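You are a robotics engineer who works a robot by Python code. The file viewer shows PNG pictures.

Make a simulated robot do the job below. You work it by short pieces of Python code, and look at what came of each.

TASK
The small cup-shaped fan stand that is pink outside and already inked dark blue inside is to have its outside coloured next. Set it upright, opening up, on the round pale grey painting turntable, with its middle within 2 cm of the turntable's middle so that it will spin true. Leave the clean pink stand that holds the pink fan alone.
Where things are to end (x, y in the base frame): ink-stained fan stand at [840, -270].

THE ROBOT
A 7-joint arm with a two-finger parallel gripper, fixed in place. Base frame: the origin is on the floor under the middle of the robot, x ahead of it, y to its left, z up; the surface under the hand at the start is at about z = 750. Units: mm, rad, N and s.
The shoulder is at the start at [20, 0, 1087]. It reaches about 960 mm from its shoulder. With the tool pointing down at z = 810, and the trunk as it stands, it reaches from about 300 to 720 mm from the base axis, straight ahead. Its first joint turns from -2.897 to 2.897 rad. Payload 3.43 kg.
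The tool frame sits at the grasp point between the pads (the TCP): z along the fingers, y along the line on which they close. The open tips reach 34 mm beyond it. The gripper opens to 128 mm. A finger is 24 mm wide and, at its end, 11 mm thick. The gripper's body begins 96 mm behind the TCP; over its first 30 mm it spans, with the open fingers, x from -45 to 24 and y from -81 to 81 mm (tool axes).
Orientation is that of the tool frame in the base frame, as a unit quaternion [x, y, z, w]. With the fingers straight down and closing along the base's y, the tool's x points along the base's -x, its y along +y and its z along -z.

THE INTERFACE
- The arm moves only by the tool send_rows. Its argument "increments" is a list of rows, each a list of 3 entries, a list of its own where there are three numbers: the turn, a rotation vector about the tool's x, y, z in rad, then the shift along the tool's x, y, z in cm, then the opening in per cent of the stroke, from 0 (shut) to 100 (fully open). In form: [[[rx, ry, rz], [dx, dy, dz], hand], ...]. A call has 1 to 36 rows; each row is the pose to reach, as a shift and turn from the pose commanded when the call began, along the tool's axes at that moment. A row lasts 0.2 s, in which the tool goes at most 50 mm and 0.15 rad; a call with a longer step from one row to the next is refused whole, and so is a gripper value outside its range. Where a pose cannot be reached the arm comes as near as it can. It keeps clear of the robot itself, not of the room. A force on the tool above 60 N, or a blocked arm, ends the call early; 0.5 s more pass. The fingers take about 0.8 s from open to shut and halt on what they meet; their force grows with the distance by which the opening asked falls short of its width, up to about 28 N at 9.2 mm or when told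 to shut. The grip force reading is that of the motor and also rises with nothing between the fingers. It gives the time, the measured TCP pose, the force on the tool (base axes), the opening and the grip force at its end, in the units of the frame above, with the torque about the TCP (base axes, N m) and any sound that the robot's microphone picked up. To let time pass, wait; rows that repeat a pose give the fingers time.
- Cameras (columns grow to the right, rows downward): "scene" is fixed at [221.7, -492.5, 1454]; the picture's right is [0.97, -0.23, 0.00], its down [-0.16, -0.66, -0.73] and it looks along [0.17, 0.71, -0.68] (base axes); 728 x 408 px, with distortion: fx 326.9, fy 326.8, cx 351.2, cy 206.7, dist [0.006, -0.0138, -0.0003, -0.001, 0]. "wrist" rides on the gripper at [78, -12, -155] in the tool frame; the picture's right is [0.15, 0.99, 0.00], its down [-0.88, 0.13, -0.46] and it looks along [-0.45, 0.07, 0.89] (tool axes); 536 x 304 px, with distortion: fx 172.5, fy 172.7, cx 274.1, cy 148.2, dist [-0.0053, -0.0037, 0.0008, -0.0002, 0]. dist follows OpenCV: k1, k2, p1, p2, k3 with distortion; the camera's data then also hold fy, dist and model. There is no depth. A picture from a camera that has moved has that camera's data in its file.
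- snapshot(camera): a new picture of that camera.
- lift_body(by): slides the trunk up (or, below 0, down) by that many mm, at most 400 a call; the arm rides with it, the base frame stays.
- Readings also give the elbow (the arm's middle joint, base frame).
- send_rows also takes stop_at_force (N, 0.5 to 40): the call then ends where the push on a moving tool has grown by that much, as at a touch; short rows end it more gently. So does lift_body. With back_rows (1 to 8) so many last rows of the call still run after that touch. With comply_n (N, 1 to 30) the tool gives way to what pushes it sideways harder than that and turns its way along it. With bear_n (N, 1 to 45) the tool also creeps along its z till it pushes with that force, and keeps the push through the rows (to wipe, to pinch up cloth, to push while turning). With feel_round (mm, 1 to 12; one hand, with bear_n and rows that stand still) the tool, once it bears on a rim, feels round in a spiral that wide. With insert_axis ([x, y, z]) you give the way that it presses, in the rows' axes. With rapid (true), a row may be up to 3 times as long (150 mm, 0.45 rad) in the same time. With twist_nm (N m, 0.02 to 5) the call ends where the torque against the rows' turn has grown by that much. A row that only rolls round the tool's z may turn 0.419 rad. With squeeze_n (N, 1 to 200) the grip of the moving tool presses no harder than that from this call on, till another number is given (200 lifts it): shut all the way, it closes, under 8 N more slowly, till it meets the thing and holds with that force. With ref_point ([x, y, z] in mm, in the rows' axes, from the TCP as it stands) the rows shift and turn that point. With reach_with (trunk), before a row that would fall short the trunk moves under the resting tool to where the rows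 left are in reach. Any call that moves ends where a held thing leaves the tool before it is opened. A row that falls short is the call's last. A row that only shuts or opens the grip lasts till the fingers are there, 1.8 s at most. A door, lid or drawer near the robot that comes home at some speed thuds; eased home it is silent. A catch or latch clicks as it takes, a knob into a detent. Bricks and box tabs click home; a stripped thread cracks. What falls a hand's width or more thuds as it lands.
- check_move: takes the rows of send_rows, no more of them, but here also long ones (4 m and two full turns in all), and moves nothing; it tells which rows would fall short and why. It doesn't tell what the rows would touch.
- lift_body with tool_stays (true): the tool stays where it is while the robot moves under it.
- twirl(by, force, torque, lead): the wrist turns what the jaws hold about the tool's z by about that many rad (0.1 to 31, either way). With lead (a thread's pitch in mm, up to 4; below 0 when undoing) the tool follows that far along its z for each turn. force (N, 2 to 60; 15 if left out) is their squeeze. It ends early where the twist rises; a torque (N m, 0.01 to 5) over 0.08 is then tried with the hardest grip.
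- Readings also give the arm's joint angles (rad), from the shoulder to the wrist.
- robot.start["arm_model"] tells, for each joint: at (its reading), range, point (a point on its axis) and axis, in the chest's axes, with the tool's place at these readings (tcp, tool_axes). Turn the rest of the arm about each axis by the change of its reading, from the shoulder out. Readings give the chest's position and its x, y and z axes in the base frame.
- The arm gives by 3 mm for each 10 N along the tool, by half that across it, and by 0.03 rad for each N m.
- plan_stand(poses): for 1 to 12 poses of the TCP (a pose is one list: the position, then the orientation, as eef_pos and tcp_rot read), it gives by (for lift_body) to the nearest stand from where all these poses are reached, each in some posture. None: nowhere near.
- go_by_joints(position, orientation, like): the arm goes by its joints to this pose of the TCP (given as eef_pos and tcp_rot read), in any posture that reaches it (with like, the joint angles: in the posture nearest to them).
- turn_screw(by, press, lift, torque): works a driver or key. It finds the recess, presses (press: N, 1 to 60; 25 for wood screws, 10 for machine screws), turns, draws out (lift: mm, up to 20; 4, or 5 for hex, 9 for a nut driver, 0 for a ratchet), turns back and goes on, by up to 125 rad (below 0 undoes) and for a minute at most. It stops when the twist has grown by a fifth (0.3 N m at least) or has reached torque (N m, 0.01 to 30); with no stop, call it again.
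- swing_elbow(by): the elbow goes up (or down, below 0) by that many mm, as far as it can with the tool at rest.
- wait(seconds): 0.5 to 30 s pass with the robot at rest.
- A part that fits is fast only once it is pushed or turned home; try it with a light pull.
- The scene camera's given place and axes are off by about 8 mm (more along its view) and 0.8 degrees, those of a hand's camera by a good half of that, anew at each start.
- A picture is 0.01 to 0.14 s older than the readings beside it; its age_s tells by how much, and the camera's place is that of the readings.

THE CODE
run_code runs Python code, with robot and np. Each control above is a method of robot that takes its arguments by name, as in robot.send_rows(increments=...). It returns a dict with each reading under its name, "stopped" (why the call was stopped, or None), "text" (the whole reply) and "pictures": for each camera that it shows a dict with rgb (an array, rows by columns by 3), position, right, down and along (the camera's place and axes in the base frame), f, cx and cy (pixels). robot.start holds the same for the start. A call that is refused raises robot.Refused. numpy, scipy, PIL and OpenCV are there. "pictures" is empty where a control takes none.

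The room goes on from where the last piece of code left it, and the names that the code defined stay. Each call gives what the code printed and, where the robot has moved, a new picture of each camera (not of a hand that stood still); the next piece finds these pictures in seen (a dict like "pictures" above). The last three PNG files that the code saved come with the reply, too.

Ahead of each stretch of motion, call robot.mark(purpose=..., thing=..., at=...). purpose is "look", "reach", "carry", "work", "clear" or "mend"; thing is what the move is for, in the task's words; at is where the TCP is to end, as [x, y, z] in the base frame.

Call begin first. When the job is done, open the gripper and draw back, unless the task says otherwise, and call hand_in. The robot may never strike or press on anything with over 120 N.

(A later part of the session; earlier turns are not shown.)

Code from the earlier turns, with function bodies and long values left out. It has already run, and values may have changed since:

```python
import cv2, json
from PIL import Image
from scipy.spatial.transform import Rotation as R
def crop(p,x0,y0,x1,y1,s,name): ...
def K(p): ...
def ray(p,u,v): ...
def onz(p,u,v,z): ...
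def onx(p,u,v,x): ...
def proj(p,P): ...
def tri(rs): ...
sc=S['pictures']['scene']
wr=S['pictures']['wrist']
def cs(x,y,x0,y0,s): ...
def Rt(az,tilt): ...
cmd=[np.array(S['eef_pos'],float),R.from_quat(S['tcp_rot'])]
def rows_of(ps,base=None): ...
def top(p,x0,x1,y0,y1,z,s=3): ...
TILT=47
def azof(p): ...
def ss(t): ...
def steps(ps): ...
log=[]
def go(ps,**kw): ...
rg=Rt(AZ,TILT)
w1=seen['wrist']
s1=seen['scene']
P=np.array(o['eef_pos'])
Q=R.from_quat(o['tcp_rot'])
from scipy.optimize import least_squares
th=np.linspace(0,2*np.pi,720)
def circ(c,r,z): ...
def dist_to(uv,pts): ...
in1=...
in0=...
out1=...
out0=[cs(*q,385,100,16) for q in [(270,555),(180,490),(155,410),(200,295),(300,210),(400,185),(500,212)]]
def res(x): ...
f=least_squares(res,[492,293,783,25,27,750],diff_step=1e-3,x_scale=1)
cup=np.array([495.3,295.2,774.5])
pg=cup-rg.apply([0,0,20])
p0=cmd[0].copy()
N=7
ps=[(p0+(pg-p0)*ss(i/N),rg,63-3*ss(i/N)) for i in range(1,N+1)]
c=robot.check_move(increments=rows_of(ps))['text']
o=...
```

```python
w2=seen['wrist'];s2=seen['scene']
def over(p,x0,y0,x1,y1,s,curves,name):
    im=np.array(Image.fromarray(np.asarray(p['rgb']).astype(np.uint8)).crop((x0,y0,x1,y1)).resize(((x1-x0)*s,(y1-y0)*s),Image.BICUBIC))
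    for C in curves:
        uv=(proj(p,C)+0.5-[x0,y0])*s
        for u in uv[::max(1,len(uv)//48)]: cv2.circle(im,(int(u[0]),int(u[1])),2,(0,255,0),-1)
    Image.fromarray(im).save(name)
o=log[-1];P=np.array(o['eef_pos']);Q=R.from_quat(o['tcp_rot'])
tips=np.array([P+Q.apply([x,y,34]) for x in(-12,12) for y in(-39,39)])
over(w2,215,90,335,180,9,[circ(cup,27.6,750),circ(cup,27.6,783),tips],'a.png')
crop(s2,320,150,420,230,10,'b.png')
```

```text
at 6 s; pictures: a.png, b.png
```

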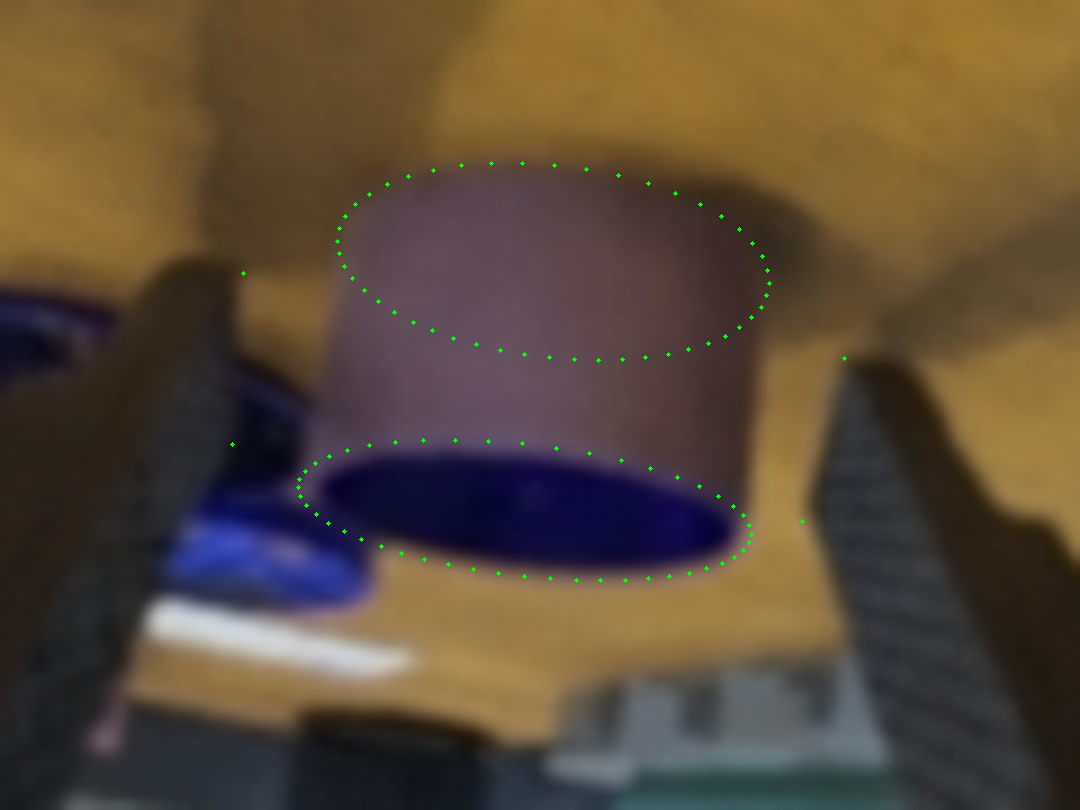

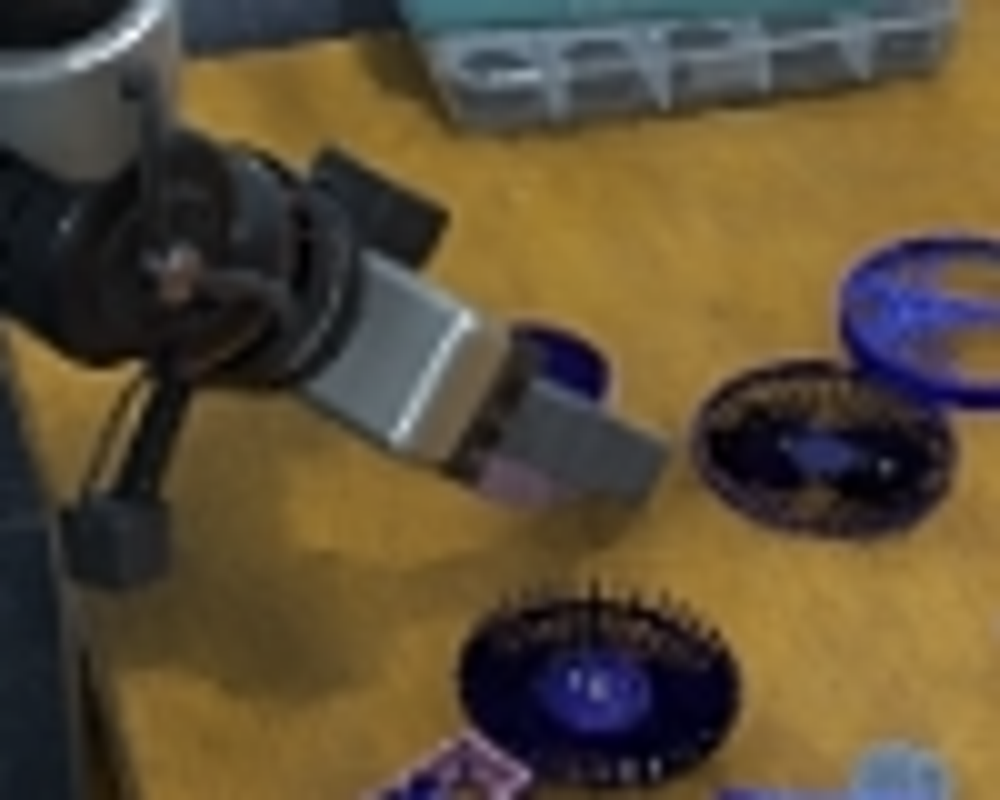

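```python
robot.mark(purpose='reach',thing='ink-stained fan stand',at=[float(v) for v in pg])
o=go([(pg,rg,0)],squeeze_n=14)
```

```text
t: 6.9
eef_pos: [482.9, 287.5, 786.8]
tcp_rot: [-0.253, 0.882, 0.11, 0.381]
ft_force: [0.5, 0.3, 0.7]
mean force: [-0.09, -0.16, 0.0]
moment: [0.06, 0.0, 0.02]
opening: 55.1
finger_force: 14.5
joint angles: [-0.518, 0.831, 0.037, 2.208, 0.009, -0.714, -0.037]
elbow: [270.3, 146.8, 1304.5]
joints allow a turn about the tool's z of: [5.061, -5.061]
trunk travel left (down, up): [-151.0, 173.0]
chest position: [0.2, 0.5, 1087.7]
chest axes: [[1.0, 0.0, 0.0], [0.0, 1.0, 0.0], [0.0, 0.0, 1.0]]
stopped None cmd [482.88 287.48 788.14] rot err [-0.19  0.25 -0.08]
at 7 s; pictures: scene, wrist
```

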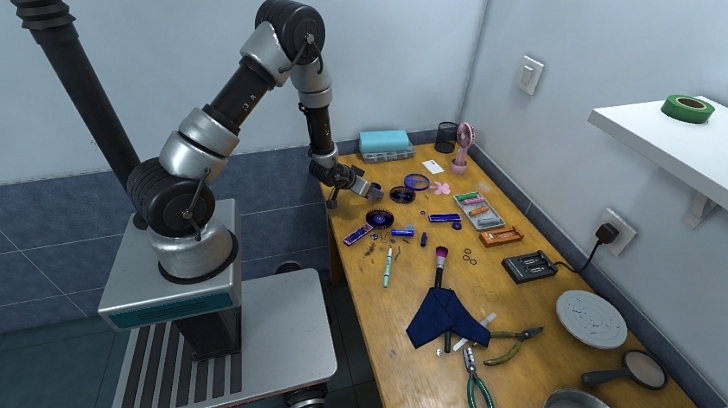

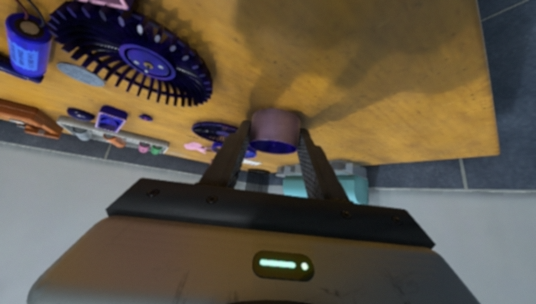

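```python
w3=seen['wrist'];o=log[-1];Pg=np.array(o['eef_pos']);Qg=R.from_quat(o['tcp_rot'])
tt=np.array([840.,-270.]);AZ2=azof(tt);rp=Rt(AZ2,TILT)
u=np.array([np.cos(np.radians(AZ2)),np.sin(np.radians(AZ2)),0])
hov=np.array([*tt,774.5+80])-rp.apply([0,0,20])-12*u
p0=cmd[0].copy()
B=[p0,p0+[0,0,130],p0+(hov-p0)*[0.25,0.25,0]+[0,0,110],hov+(p0-hov)*[0.12,0.12,0]+[0,0,45],hov]
from math import comb
def bez(B,t): n=len(B)-1; return sum(comb(n,k)*t**k*(1-t)**(n-k)*B[k] for k in range(n+1))
def path(B,N):
    T=np.linspace(0,1,400);C=np.array([bez(B,t) for t in T]);L=np.r_[0,np.cumsum(np.linalg.norm(np.diff(C,axis=0),axis=1))]
    return [bez(B,np.interp(ss(i/N)*L[-1],L,T)) for i in range(1,N+1)]
pts=path(B,27)
ps=[(p,Rt(azof(p),TILT),0) for p in pts]
print(np.array(pts),steps(ps));c=robot.check_move(increments=rows_of(ps))['text'];print(c)
if c.startswith('every'):
    robot.mark(purpose='carry',thing='ink-stained fan stand',at=[float(v) for v in hov+12*u-[0,0,50]])
    o=go(ps)
```

```text
[[ 482.89  287.46  790.94]
 [ 483.11  287.09  799.05]
 [ 484.13  285.4   811.9 ]
 [ 487.07  280.54  828.4 ]
 [ 493.37  270.12  846.04]
 [ 503.55  253.26  861.53]
 [ 516.83  231.28  873.42]
 [ 532.27  205.74  882.1 ]
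 [ 549.25  177.64  888.37]
 [ 567.39  147.62  892.85]
 [ 586.37  116.2   895.95]
 [ 605.95   83.81  898.  ]
 [ 625.87   50.83  899.19]
 [ 645.92   17.66  899.68]
 [ 665.85  -15.33  899.56]
 [ 685.45  -47.77  898.9 ]
 [ 704.5   -79.28  897.75]
 [ 722.76 -109.51  896.12]
 [ 740.02 -138.08  894.03]
 [ 756.05 -164.6   891.48]
 [ 770.62 -188.71  888.46]
 [ 783.5  -210.03  884.98]
 [ 794.45 -228.14  881.1 ]
 [ 803.23 -242.67  876.92]
 [ 809.61 -253.23  872.81]
 [ 813.44 -259.57  869.49]
 [ 814.71 -261.67  868.14]] [np.float64(38.75805021416217), 0.061056703000084984]
every row is in reach
t: 12.7
eef_pos: [815.5, -260.1, 868.6]
tcp_rot: [0.144, 0.906, -0.061, 0.393]
ft_force: [-0.1, -0.1, 0.0]
moment: [-0.01, -0.02, 0.02]
opening: 55.1
finger_force: 14.0
joint angles: [0.344, 1.143, 0.051, 1.018, -0.154, 0.162, 0.113]
elbow: [342.6, -114.3, 1204.3]
joints allow a turn about the tool's z of: [3.84, -3.84]
trunk travel left (down, up): [-151.0, 173.0]
chest position: [0.2, 0.5, 1087.7]
chest axes: [[1.0, 0.0, 0.0], [0.0, 1.0, 0.0], [0.0, 0.0, 1.0]]
stopped None cmd [ 814.71 -261.67  868.14] rot err [-0.27  0.12 -0.05]
at 13 s; pictures: scene, wrist
```

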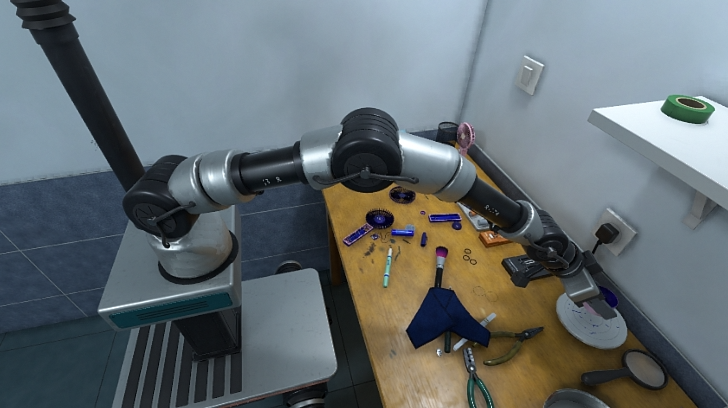

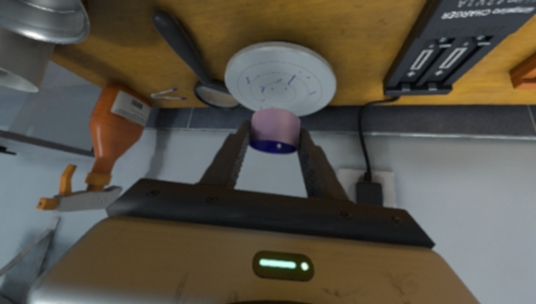

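```python
w4=seen['wrist'];s4=seen['scene'];o=log[-1];P=np.array(o['eef_pos']);Q=R.from_quat(o['tcp_rot'])
def held(C,P,Q): return P+Q.apply(Qg.inv().apply(C-Pg))
cc=[held(circ(cup,27.6,z),P,Q) for z in(750,783)]
over(w4,215,30,345,165,8,cc,'a.png')
tips=np.array([P+Q.apply([x,y,34]) for x in(-12,12) for y in(-38.5,)])
over(s4,540,255,640,360,10,cc[1:]+[tips],'b.png')
over(w3,215,30,345,165,8,[circ(cup,27.6,z) for z in(750,783)],'c.png')
```

```text
at 13 s; pictures: a.png, b.png, c.png
```

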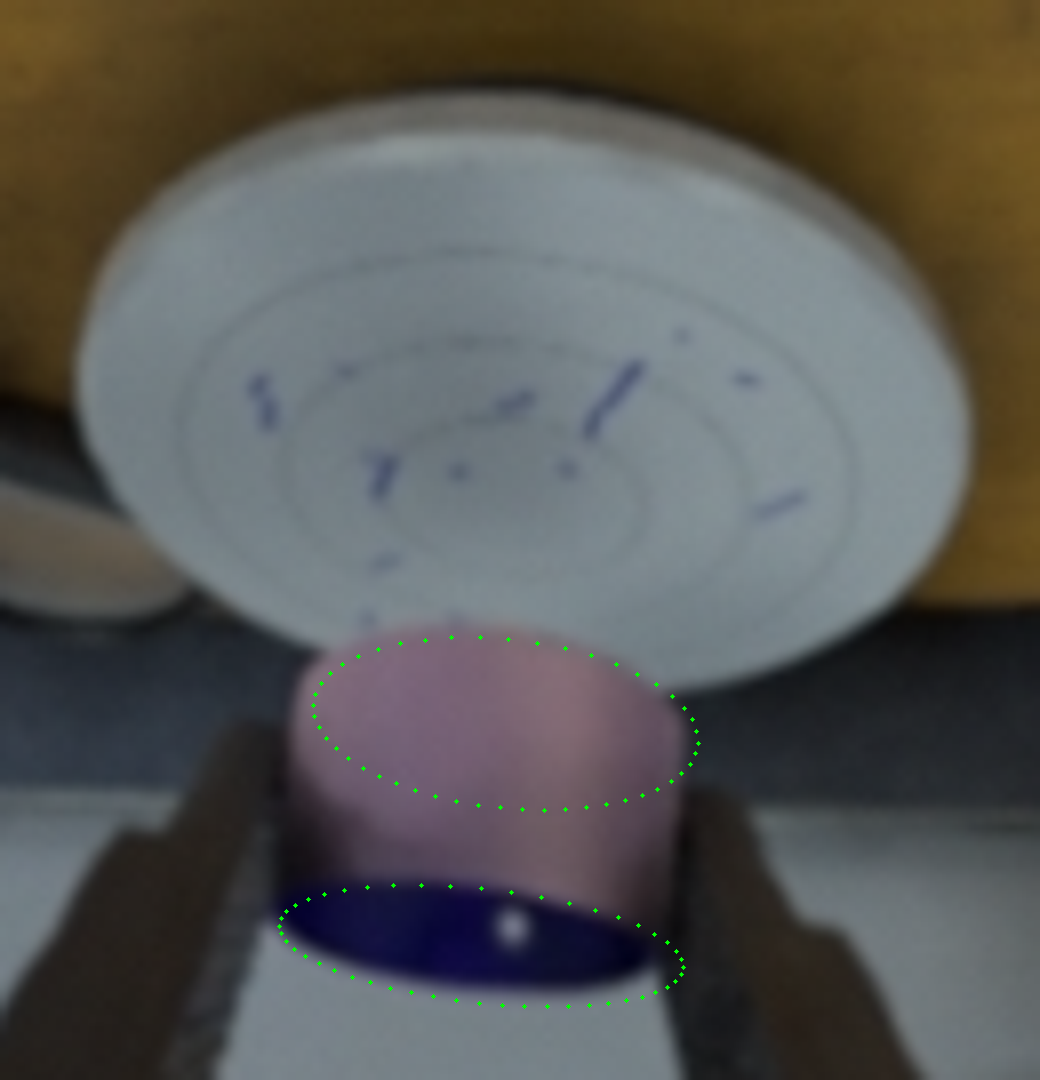

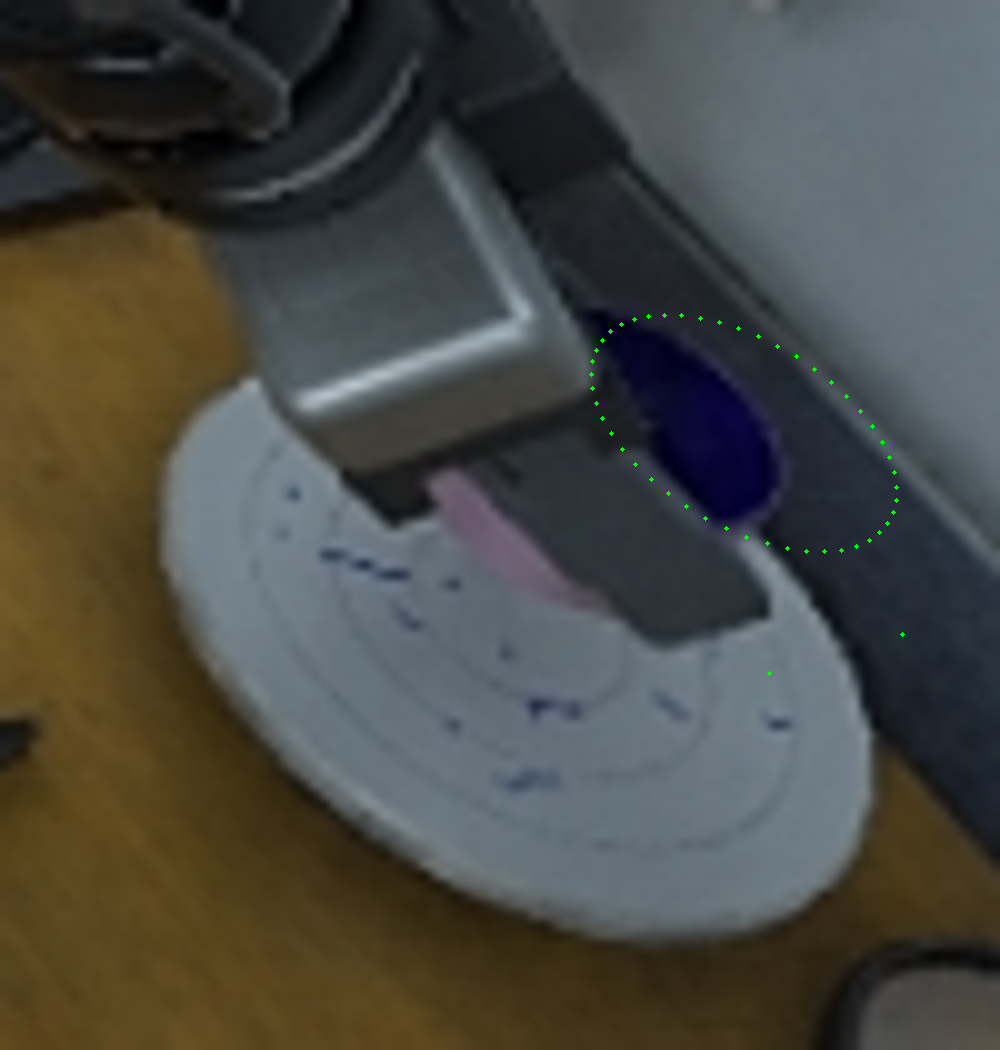

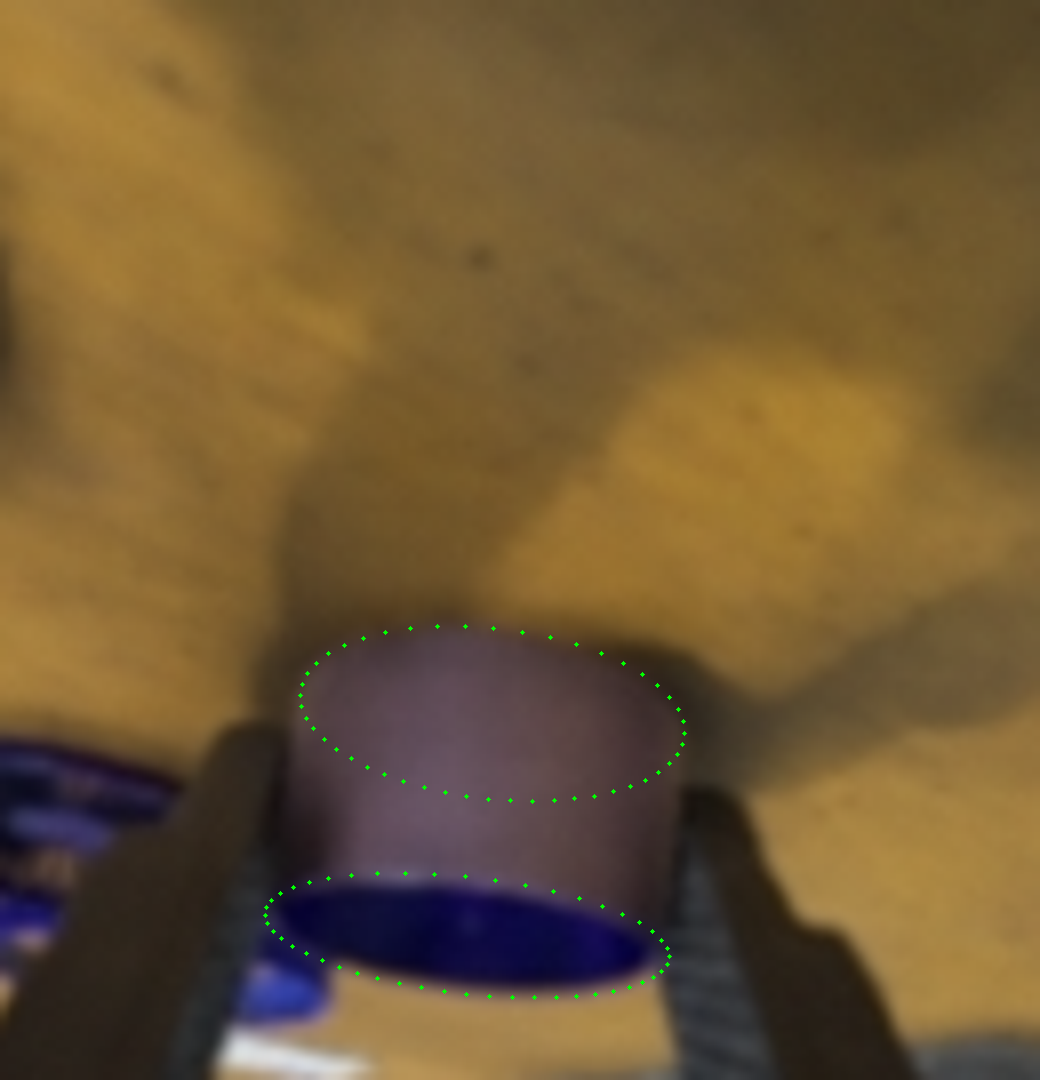

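```python
def camM(p): return np.stack([p['right'],p['down'],p['along']],1)
def held2(C,w): return (np.atleast_2d(C)-w3['position'])@camM(w3)@camM(w).T+w['position']
print('cup bottom centre now',held2([cup[0],cup[1],750],w4))
rimpts=[cs(*q,540,255,10) for q in [(600,308),(660,326),(720,365),(770,425),(787,475),(775,515),(745,532)]]
uv=proj(s4,held2(circ(cup,27.6,783),w4))
g=least_squares(lambda d:dist_to(uv+d,rimpts),[-11,-1.5],diff_step=1e-2);print('scene px offset',g.x,g.fun)
off=g.x
pairs=[((458,472),(507,653)),((567,469),(452,583)),((745,380),(294,493)),((346,372),(453,725)),((683,335),(284,533)),((385,562),(672,706)),((515,404),(407,617))]
zs=[]
for a,b in pairs:
    X,e=tri([ray(w4,*cs(*a,215,30,8)),ray(s4,*(np.array(cs(*b,540,255,10))-off))]);print(X,np.array(e));zs.append(X[2])
ring=[(178,430),(215,345),(300,282),(400,255),(480,250),(600,270),(700,310),(800,385),(855,480),(830,555),(215,525)]
edge=[(80,400),(130,520),(200,585),(300,645),(720,688),(830,655),(920,585),(968,470),(480,135),(700,180),(300,172),(880,295)]
def fitc(Pts):
    A=np.c_[2*Pts[:,:2],np.ones(len(Pts))];s=np.linalg.lstsq(A,(Pts[:,:2]**2).sum(1),rcond=None)[0];return s[:2],np.sqrt(s[2]+s[0]**2+s[1]**2)
for z in (775,780,785,790,np.mean(zs)):
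    print(z,[fitc(np.array([onz(w4,*cs(*q,215,30,8),z) for q in L])) for L in(ring,edge)], onz(sc,*(np.array(cs(432,463,520,240,6))-off),z))
```

```text
cup bottom centre now [[ 828.7  -266.54  830.66]]
scene px offset [-11.09  -2.62] [ 0.25 -0.12 -0.12  0.07  0.02 -0.06  0.12]
[ 836.76 -278.42  782.56] [0.74 0.74]
[ 838.7  -260.99  781.41] [0.72 0.72]
[ 822.05 -232.64  779.64] [0.57 0.57]
[ 812.   -289.62  782.91] [0.85 0.85]
[ 812.1  -240.8   779.87] [0.71 0.71]
[ 862.15 -297.81  782.67] [0.99 0.99]
[ 821.15 -266.01  782.8 ] [0.91 0.91]
775 [(array([ 855.75, -274.62]), np.float64(57.44237323867312)), (array([ 856.02, -272.75]), np.float64(74.82578667415521))] [ 853.28 -269.97  775.  ]
780 [(array([ 848.6 , -272.74]), np.float64(55.421177839695964)), (array([ 848.86, -270.94]), np.float64(72.19293000018314))] [ 848.63 -271.61  780.  ]
785 [(array([ 841.45, -270.86]), np.float64(53.3999824407426)), (array([ 841.7 , -269.12]), np.float64(69.5600733262197))] [ 843.98 -273.24  785.  ]
790 [(array([ 834.29, -268.98]), np.float64(51.378787041762706)), (array([ 834.54, -267.31]), np.float64(66.92721665224913))] [ 839.33 -274.88  790.  ]
781.6950331289162 [(array([ 846.17, -272.1 ]), np.float64(54.73597920744705)), (array([ 846.43, -270.32]), np.float64(71.30037414297578))] [ 847.05 -272.16  781.7 ]
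at 13 s; pictures: none, as the robot has not moved
```

```python
now=held2([cup[0],cup[1],750],w4)[0]
p0=cmd[0].copy();p1=p0+(np.array([843.7,-271,791])-now)
pts=path([p0,p0+(p1-p0)*[0.9,0.9,0.35],p1],6)
ps=[(p,rp,0) for p in pts]
ps2=[(p1-[0,0,1.0*i],rp,0) for i in range(1,17)]
c=robot.check_move(increments=rows_of(ps+ps2))['text'];print(c)
if c.startswith('every'):
    robot.mark(purpose='carry',thing='ink-stained fan stand',at=[float(v) for v in p1-[0,0,8]])
    o=go(ps)
    if o['stopped'] is None and o['ft_force'][2]<3:
        o=go(ps2,stop_at_force=2.5)
```

```text
every row is in reach
t: 14.5
eef_pos: [830.0, -266.3, 826.9]
tcp_rot: [0.143, 0.906, -0.061, 0.394]
ft_force: [0.7, -0.6, -0.9]
moment: [-0.02, 0.0, 0.01]
opening: 55.1
finger_force: 14.0
joint angles: [0.344, 1.279, 0.059, 0.859, -0.154, 0.185, 0.103]
elbow: [356.3, -116.6, 1155.4]
joints allow a turn about the tool's z of: [3.84, -3.665]
trunk travel left (down, up): [-151.0, 173.0]
chest position: [0.2, 0.5, 1087.7]
chest axes: [[1.0, 0.0, 0.0], [0.0, 1.0, 0.0], [0.0, 0.0, 1.0]]
stopped None cmd [ 829.71 -266.13  828.48] rot err [-0.33  0.01 -0.14]
t: 17.3
eef_pos: [832.4, -264.4, 820.3]
tcp_rot: [0.143, 0.906, -0.062, 0.393]
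ft_force: [-0.3, -0.9, 0.6]
moment: [0.0, 0.02, -0.01]
opening: 55.1
finger_force: 13.6
joint angles: [0.34, 1.297, 0.056, 0.845, -0.154, 0.185, 0.105]
elbow: [356.0, -114.9, 1149.2]
joints allow a turn about the tool's z of: [3.84, -3.84]
trunk travel left (down, up): [-151.0, 173.0]
chest position: [0.2, 0.5, 1087.7]
chest axes: [[1.0, 0.0, 0.0001], [0.0, 1.0, 0.0], [-0.0001, 0.0, 1.0]]
stopped in row 12: the force on the tool changed by as much as was asked; the commanded pose now lies on the row's line, as far along as the tool got
stopped stopped in row 12: the force on the tool changed by as much as was asked; the commanded pose now lies on the row's line, as far along as the tool got cmd [ 832.4 -264.4  820.3] rot err [0. 0. 0.]
at 17 s; pictures: scene, wrist
```

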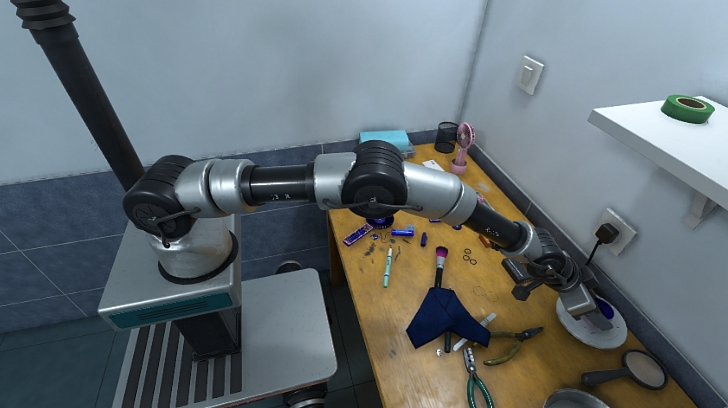

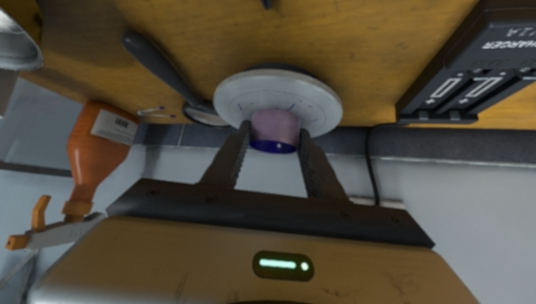

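```python
w5=seen['wrist'];s5=seen['scene']
now=held2([cup[0],cup[1],750],w5)[0];print(now)
over(w5,205,55,355,165,7,[held2(circ(cup,27.6,z),w5) for z in(750,783)]+[circ([844.5,-270.5],70.5,783)],'a.png')
crop(s5,540,265,640,360,10,'b.png')
crop(w5,205,55,355,165,7,'c.png')
```

```text
[ 844.77 -270.81  782.8 ]
at 17 s; pictures: a.png, b.png, c.png
```

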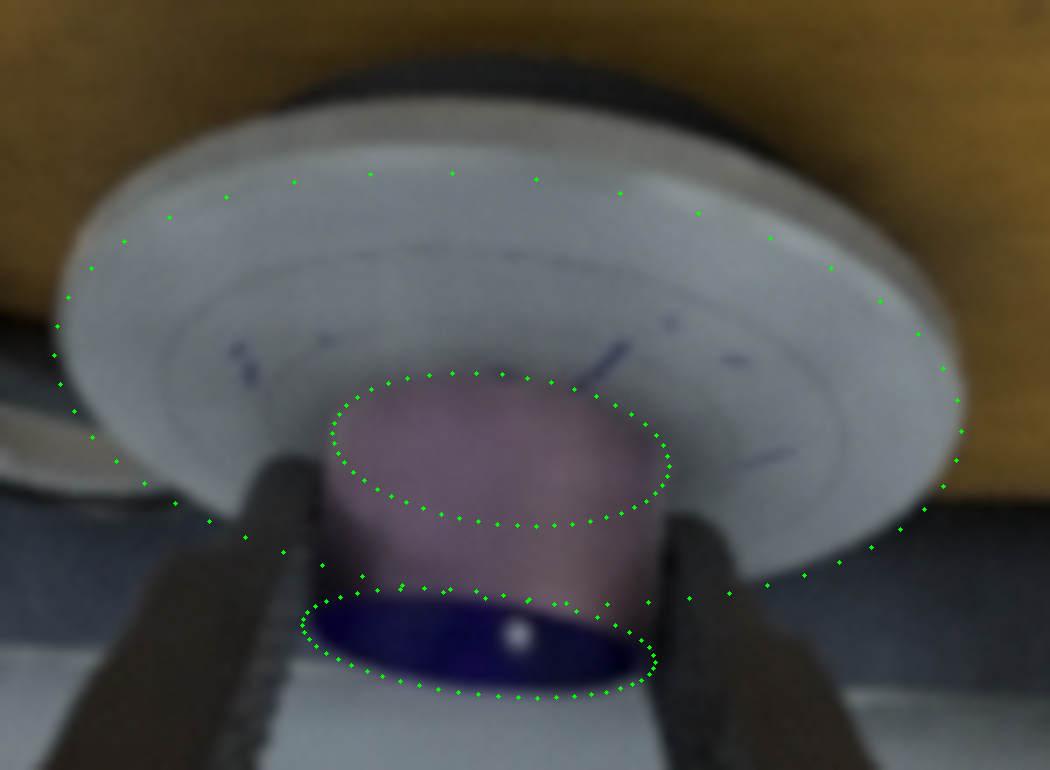

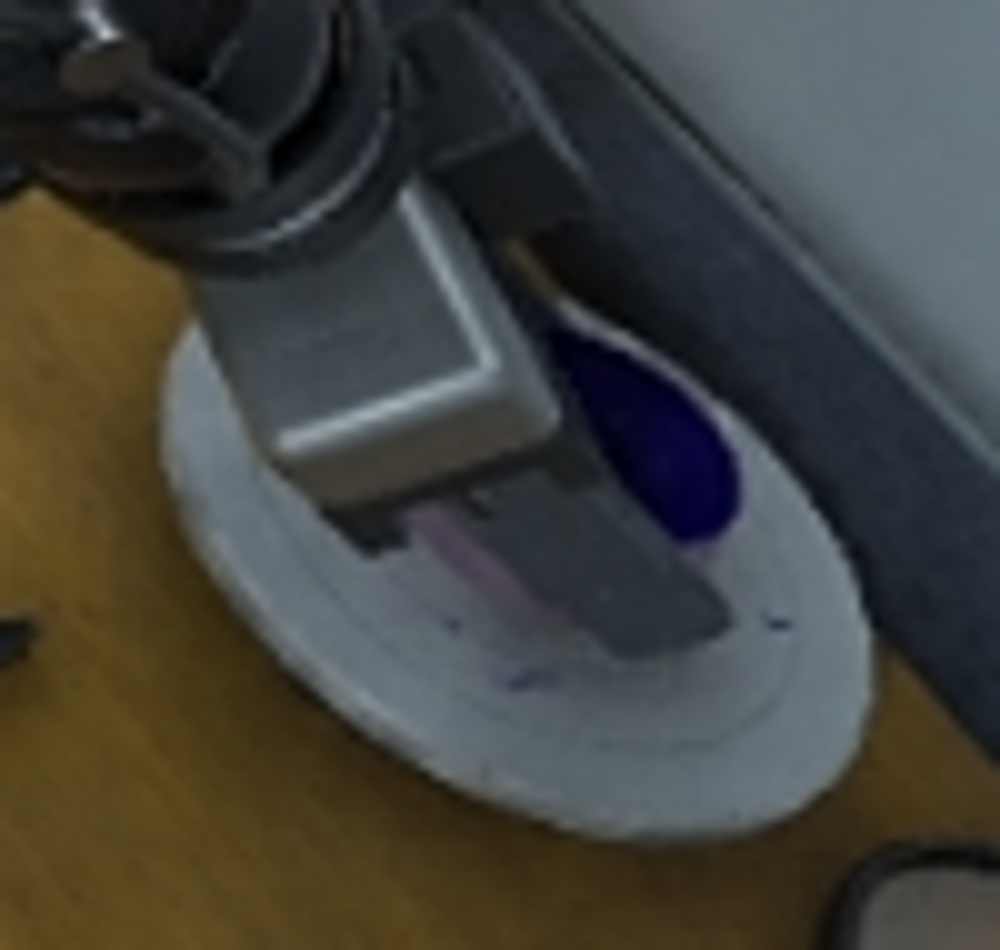

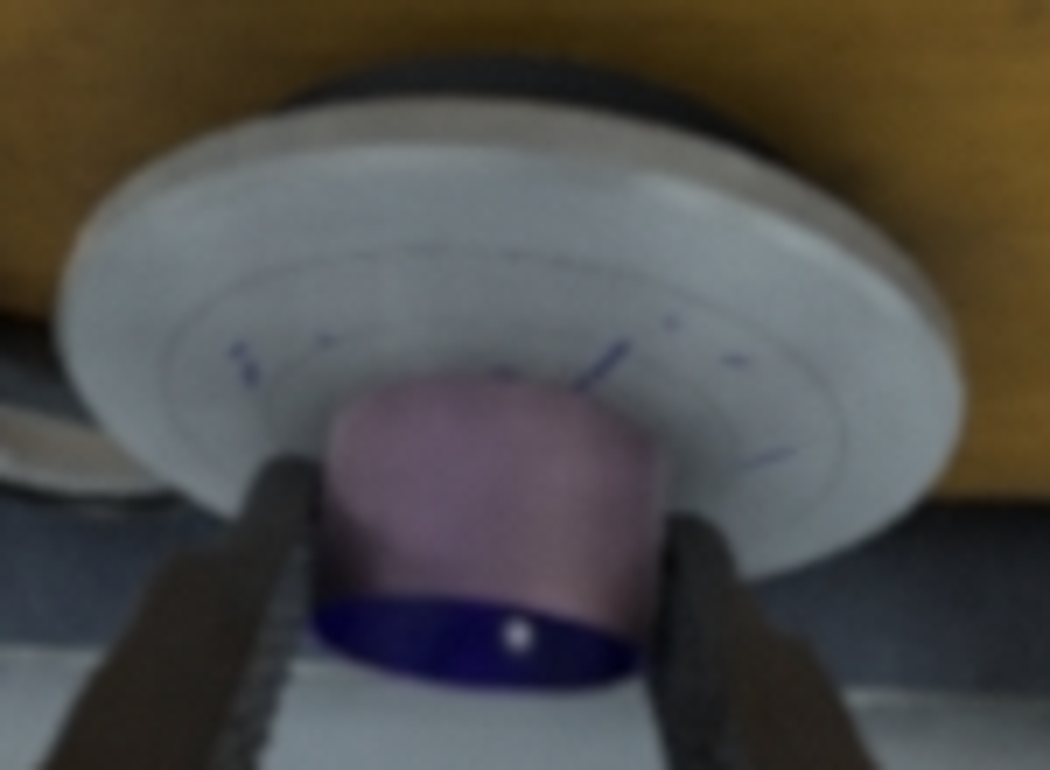

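```python
sn=robot.snapshot(camera='wrist');print(sn['text']);w6=sn['pictures']['wrist'];print(w5['position'],w6['position'],w4['position'])
pr=[((745,380),(736,360)),((346,372),(327,340)),((683,335),(672,322)),((260,385),(238,350)),((638,368),(623,347)),((782,505),(771,459))]
zs=[]
for a,b in pr:
    X,e=tri([ray(w4,*cs(*a,215,30,8)),ray(w5,*cs(*b,205,55,7))]);print(X,np.array(e));zs.append(X[2])
ring5=[(163,375),(200,310),(300,262),(450,246),(600,268),(720,312),(810,372),(845,435),(825,490),(185,435)]
for z in (778,780,782,784):
    print(z,fitc(np.array([onz(w4,*cs(*q,215,30,8),z) for q in ring])),fitc(np.array([onz(w5,*cs(*q,205,55,7),z) for q in ring5])))
```

```text
taken
[ 668.6 -225.3  869.2] [ 668.6 -225.3  869.2] [ 652.5 -221.2  917.1]
[ 823.88 -232.77  777.45] [0.26 0.26]
[ 820.33 -293.64  774.79] [0.04 0.04]
[ 814.49 -241.18  776.93] [0.22 0.22]
[ 819.84 -307.58  776.55] [0.15 0.15]
[ 820.93 -248.42  776.74] [0.03 0.03]
[ 853.61 -227.64  778.35] [0.22 0.22]
778 (array([ 851.46, -273.49]), np.float64(56.22965599928741)) (array([ 850.85, -272.76]), np.float64(56.38762352747854))
780 (array([ 848.6 , -272.74]), np.float64(55.421177839695964)) (array([ 846.85, -271.72]), np.float64(55.151052836089676))
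782 (array([ 845.74, -271.99]), np.float64(54.61269968011234)) (array([ 842.85, -270.68]), np.float64(53.91448214469212))
784 (array([ 842.88, -271.23]), np.float64(53.80422152053513)) (array([ 838.86, -269.64]), np.float64(52.67791145329728))
at 17 s; pictures: none, as the robot has not moved
```

```python
rim5=[cs(*q,540,265,10) for q in [(560,328),(600,337),(660,368),(712,418),(742,485),(728,525),(700,543)]]
uv=proj(s5,held2(circ(cup,25.5,783),w5))
g=least_squares(lambda d:dist_to(uv+d,rim5),[-11,-2],diff_step=1e-2);print(g.x,g.fun)
pr=[((736,360),(294,493)),((327,340),(453,725)),((672,322),(284,533)),((623,347),(327,554)),((238,350),(513,785))]
for a,b in pr:
    X,e=tri([ray(w5,*cs(*a,205,55,7)),ray(s4,*(np.array(cs(*b,540,255,10))-g.x))]);print(X,np.array(e))
print(now)
```

```text
[-9.26 -3.17] [-0.09 -0.14 -0.08  0.11  0.06  0.03 -0.24]
[ 816.72 -232.55  781.21] [0.52 0.52]
[ 809.66 -288.83  781.39] [0.05 0.05]
[ 807.54 -240.52  780.87] [0.47 0.47]
[ 812.93 -247.46  781.2 ] [0.41 0.41]
[ 811.93 -303.39  781.4 ] [0.07 0.07]
[ 844.77 -270.81  782.8 ]
at 17 s; pictures: none, as the robot has not moved
```

```python
cmd[0]=np.array([829.71,-266.13,820.0]);cmd[1]=rp
pd=cmd[0]-[0,0,1.3]
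back=pd-rp.apply([0,0,120])+[0,0,25]
robot.mark(purpose='carry',thing='ink-stained fan stand',at=[float(v) for v in pd])
o=go([(pd,rp,0)])
robot.mark(purpose='clear',thing='ink-stained fan stand',at=[float(v) for v in back])
o=go([(pd,rp,66)])
if o['opening']>75:
    N=8
    ps=[(pd+(back-pd)*ss(i/N),rp,66) for i in range(1,N+1)]
    c=robot.check_move(increments=rows_of(ps))['text'];print(c)
    if c.startswith('every'): o=go(ps)
```

```text
t: 17.8
eef_pos: [830.4, -265.4, 820.7]
tcp_rot: [0.143, 0.906, -0.061, 0.394]
ft_force: [-1.4, 0.5, 2.2]
moment: [-0.02, 0.0, -0.02]
opening: 55.1
finger_force: 13.8
joint angles: [0.34, 1.293, 0.056, 0.852, -0.154, 0.178, 0.106]
elbow: [356.0, -118.6, 1148.9]
joints allow a turn about the tool's z of: [3.84, -3.84]
trunk travel left (down, up): [-151.0, 173.0]
chest position: [0.1, 0.5, 1087.8]
chest axes: [[1.0, 0.0, 0.0002], [0.0, 1.0, -0.0001], [-0.0002, 0.0001, 1.0]]
stopped None cmd [ 829.71 -266.13  818.7 ] rot err [-0.33  0.01 -0.14]
t: 18.3
eef_pos: [830.4, -264.5, 820.0]
tcp_rot: [0.144, 0.906, -0.062, 0.394]
ft_force: [0.3, 0.4, -0.2]
mean force: [0.39, -0.09, 1.11]
moment: [-0.03, 0.0, 0.03]
opening: 84.3
finger_force: 0.0
joint angles: [0.34, 1.295, 0.054, 0.852, -0.154, 0.176, 0.106]
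elbow: [356.0, -118.6, 1148.9]
joints allow a turn about the tool's z of: [3.84, -3.84]
trunk travel left (down, up): [-151.0, 173.0]
chest position: [0.2, 0.5, 1087.7]
chest axes: [[1.0, 0.0, 0.0], [0.0, 1.0, 0.0], [0.0, 0.0, 1.0]]
stopped None cmd [ 829.71 -266.13  818.7 ] rot err [-0.18  0.   -0.08]
every row is in reach
t: 20.4
eef_pos: [747.0, -237.9, 927.9]
tcp_rot: [0.143, 0.906, -0.061, 0.394]
ft_force: [-0.7, 1.4, 0.3]
moment: [-0.03, -0.03, 0.08]
opening: 84.3
finger_force: 0.1
joint angles: [0.328, 0.846, 0.016, 1.438, -0.138, 0.038, 0.129]
elbow: [298.6, -95.8, 1300.7]
joints allow a turn about the tool's z of: [4.189, -4.189]
trunk travel left (down, up): [-151.0, 173.0]
chest position: [0.2, 0.5, 1087.7]
chest axes: [[1.0, 0.0, 0.0], [0.0, 1.0, 0.0], [0.0, 0.0, 1.0]]
stopped None cmd [ 746.35 -238.68  925.54] rot err [-0.33  0.01 -0.14]
at 20 s; pictures: scene, wrist
```

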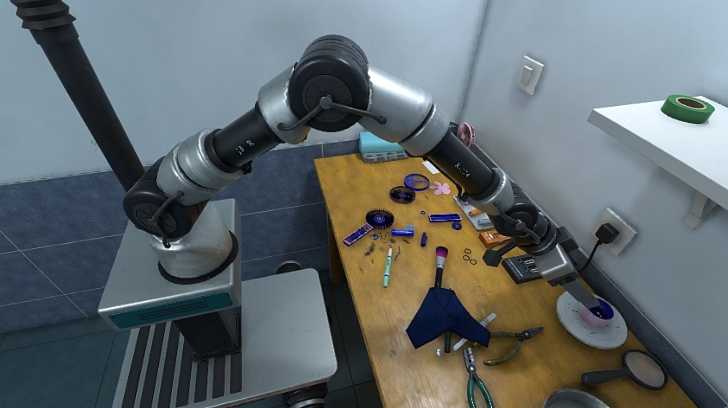

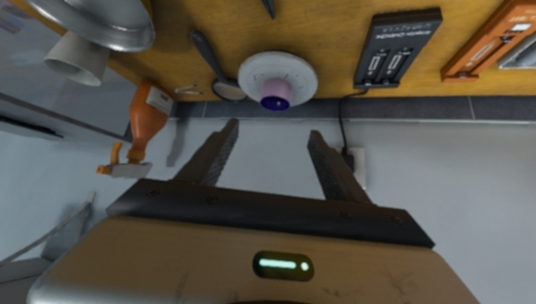

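```python
w7=seen['wrist'];s7=seen['scene']
Image.fromarray(np.hstack([top(s7,740,940,-360,-170,781,3.5),top(w7,740,940,-360,-170,781,3.5)])).save('a.png')
crop(w7,225,40,330,125,10,'b.png')
A=np.asarray(sc['rgb'])[110:408,310:690];Bm=np.asarray(s7['rgb'])[110:408,310:690]
Image.fromarray(np.hstack([A,Bm]).astype(np.uint8)).resize((1520,596),Image.BICUBIC).save('c.png')
```

```text
at 20 s; pictures: a.png, b.png, c.png
```

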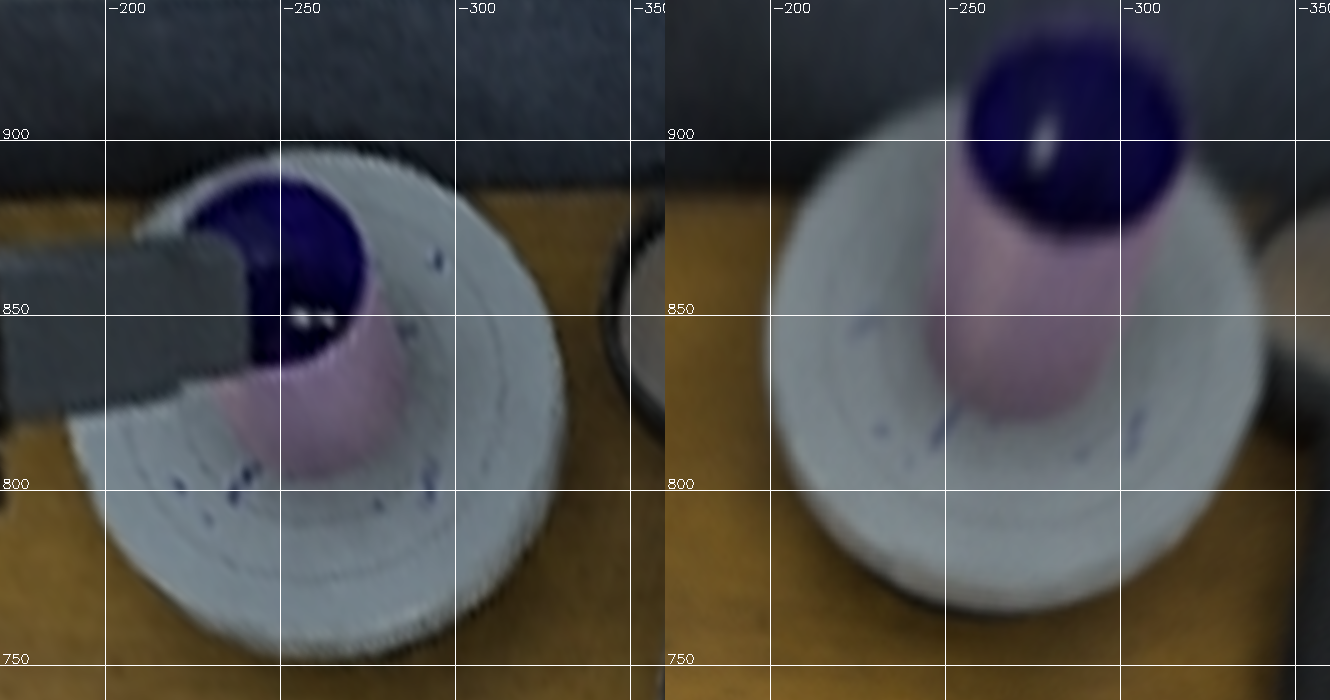

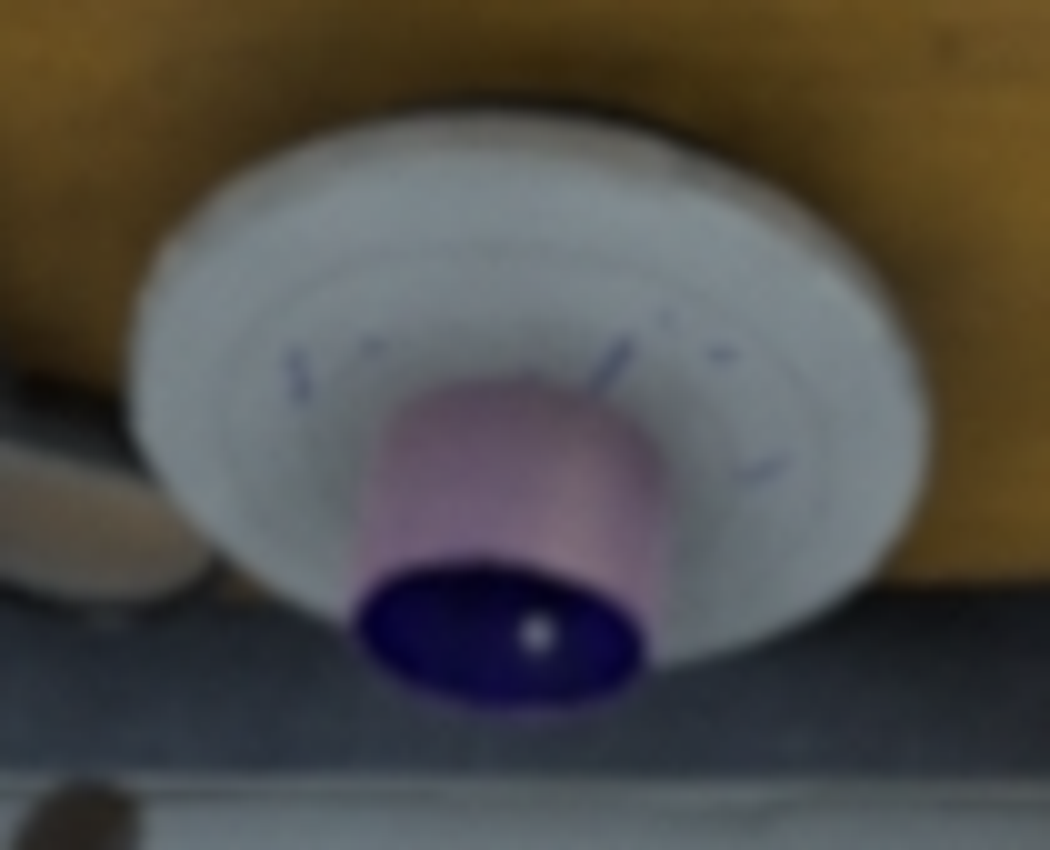

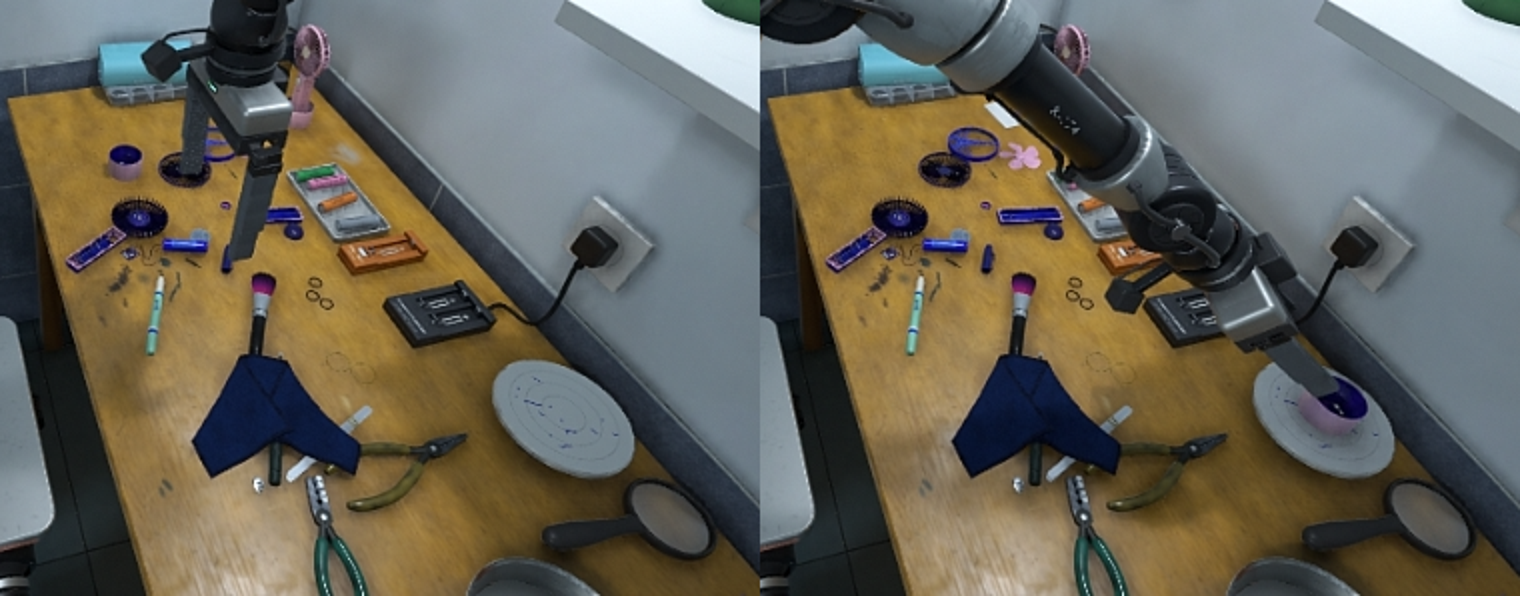

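Request:
hand_in()

```text
Handed in.
```

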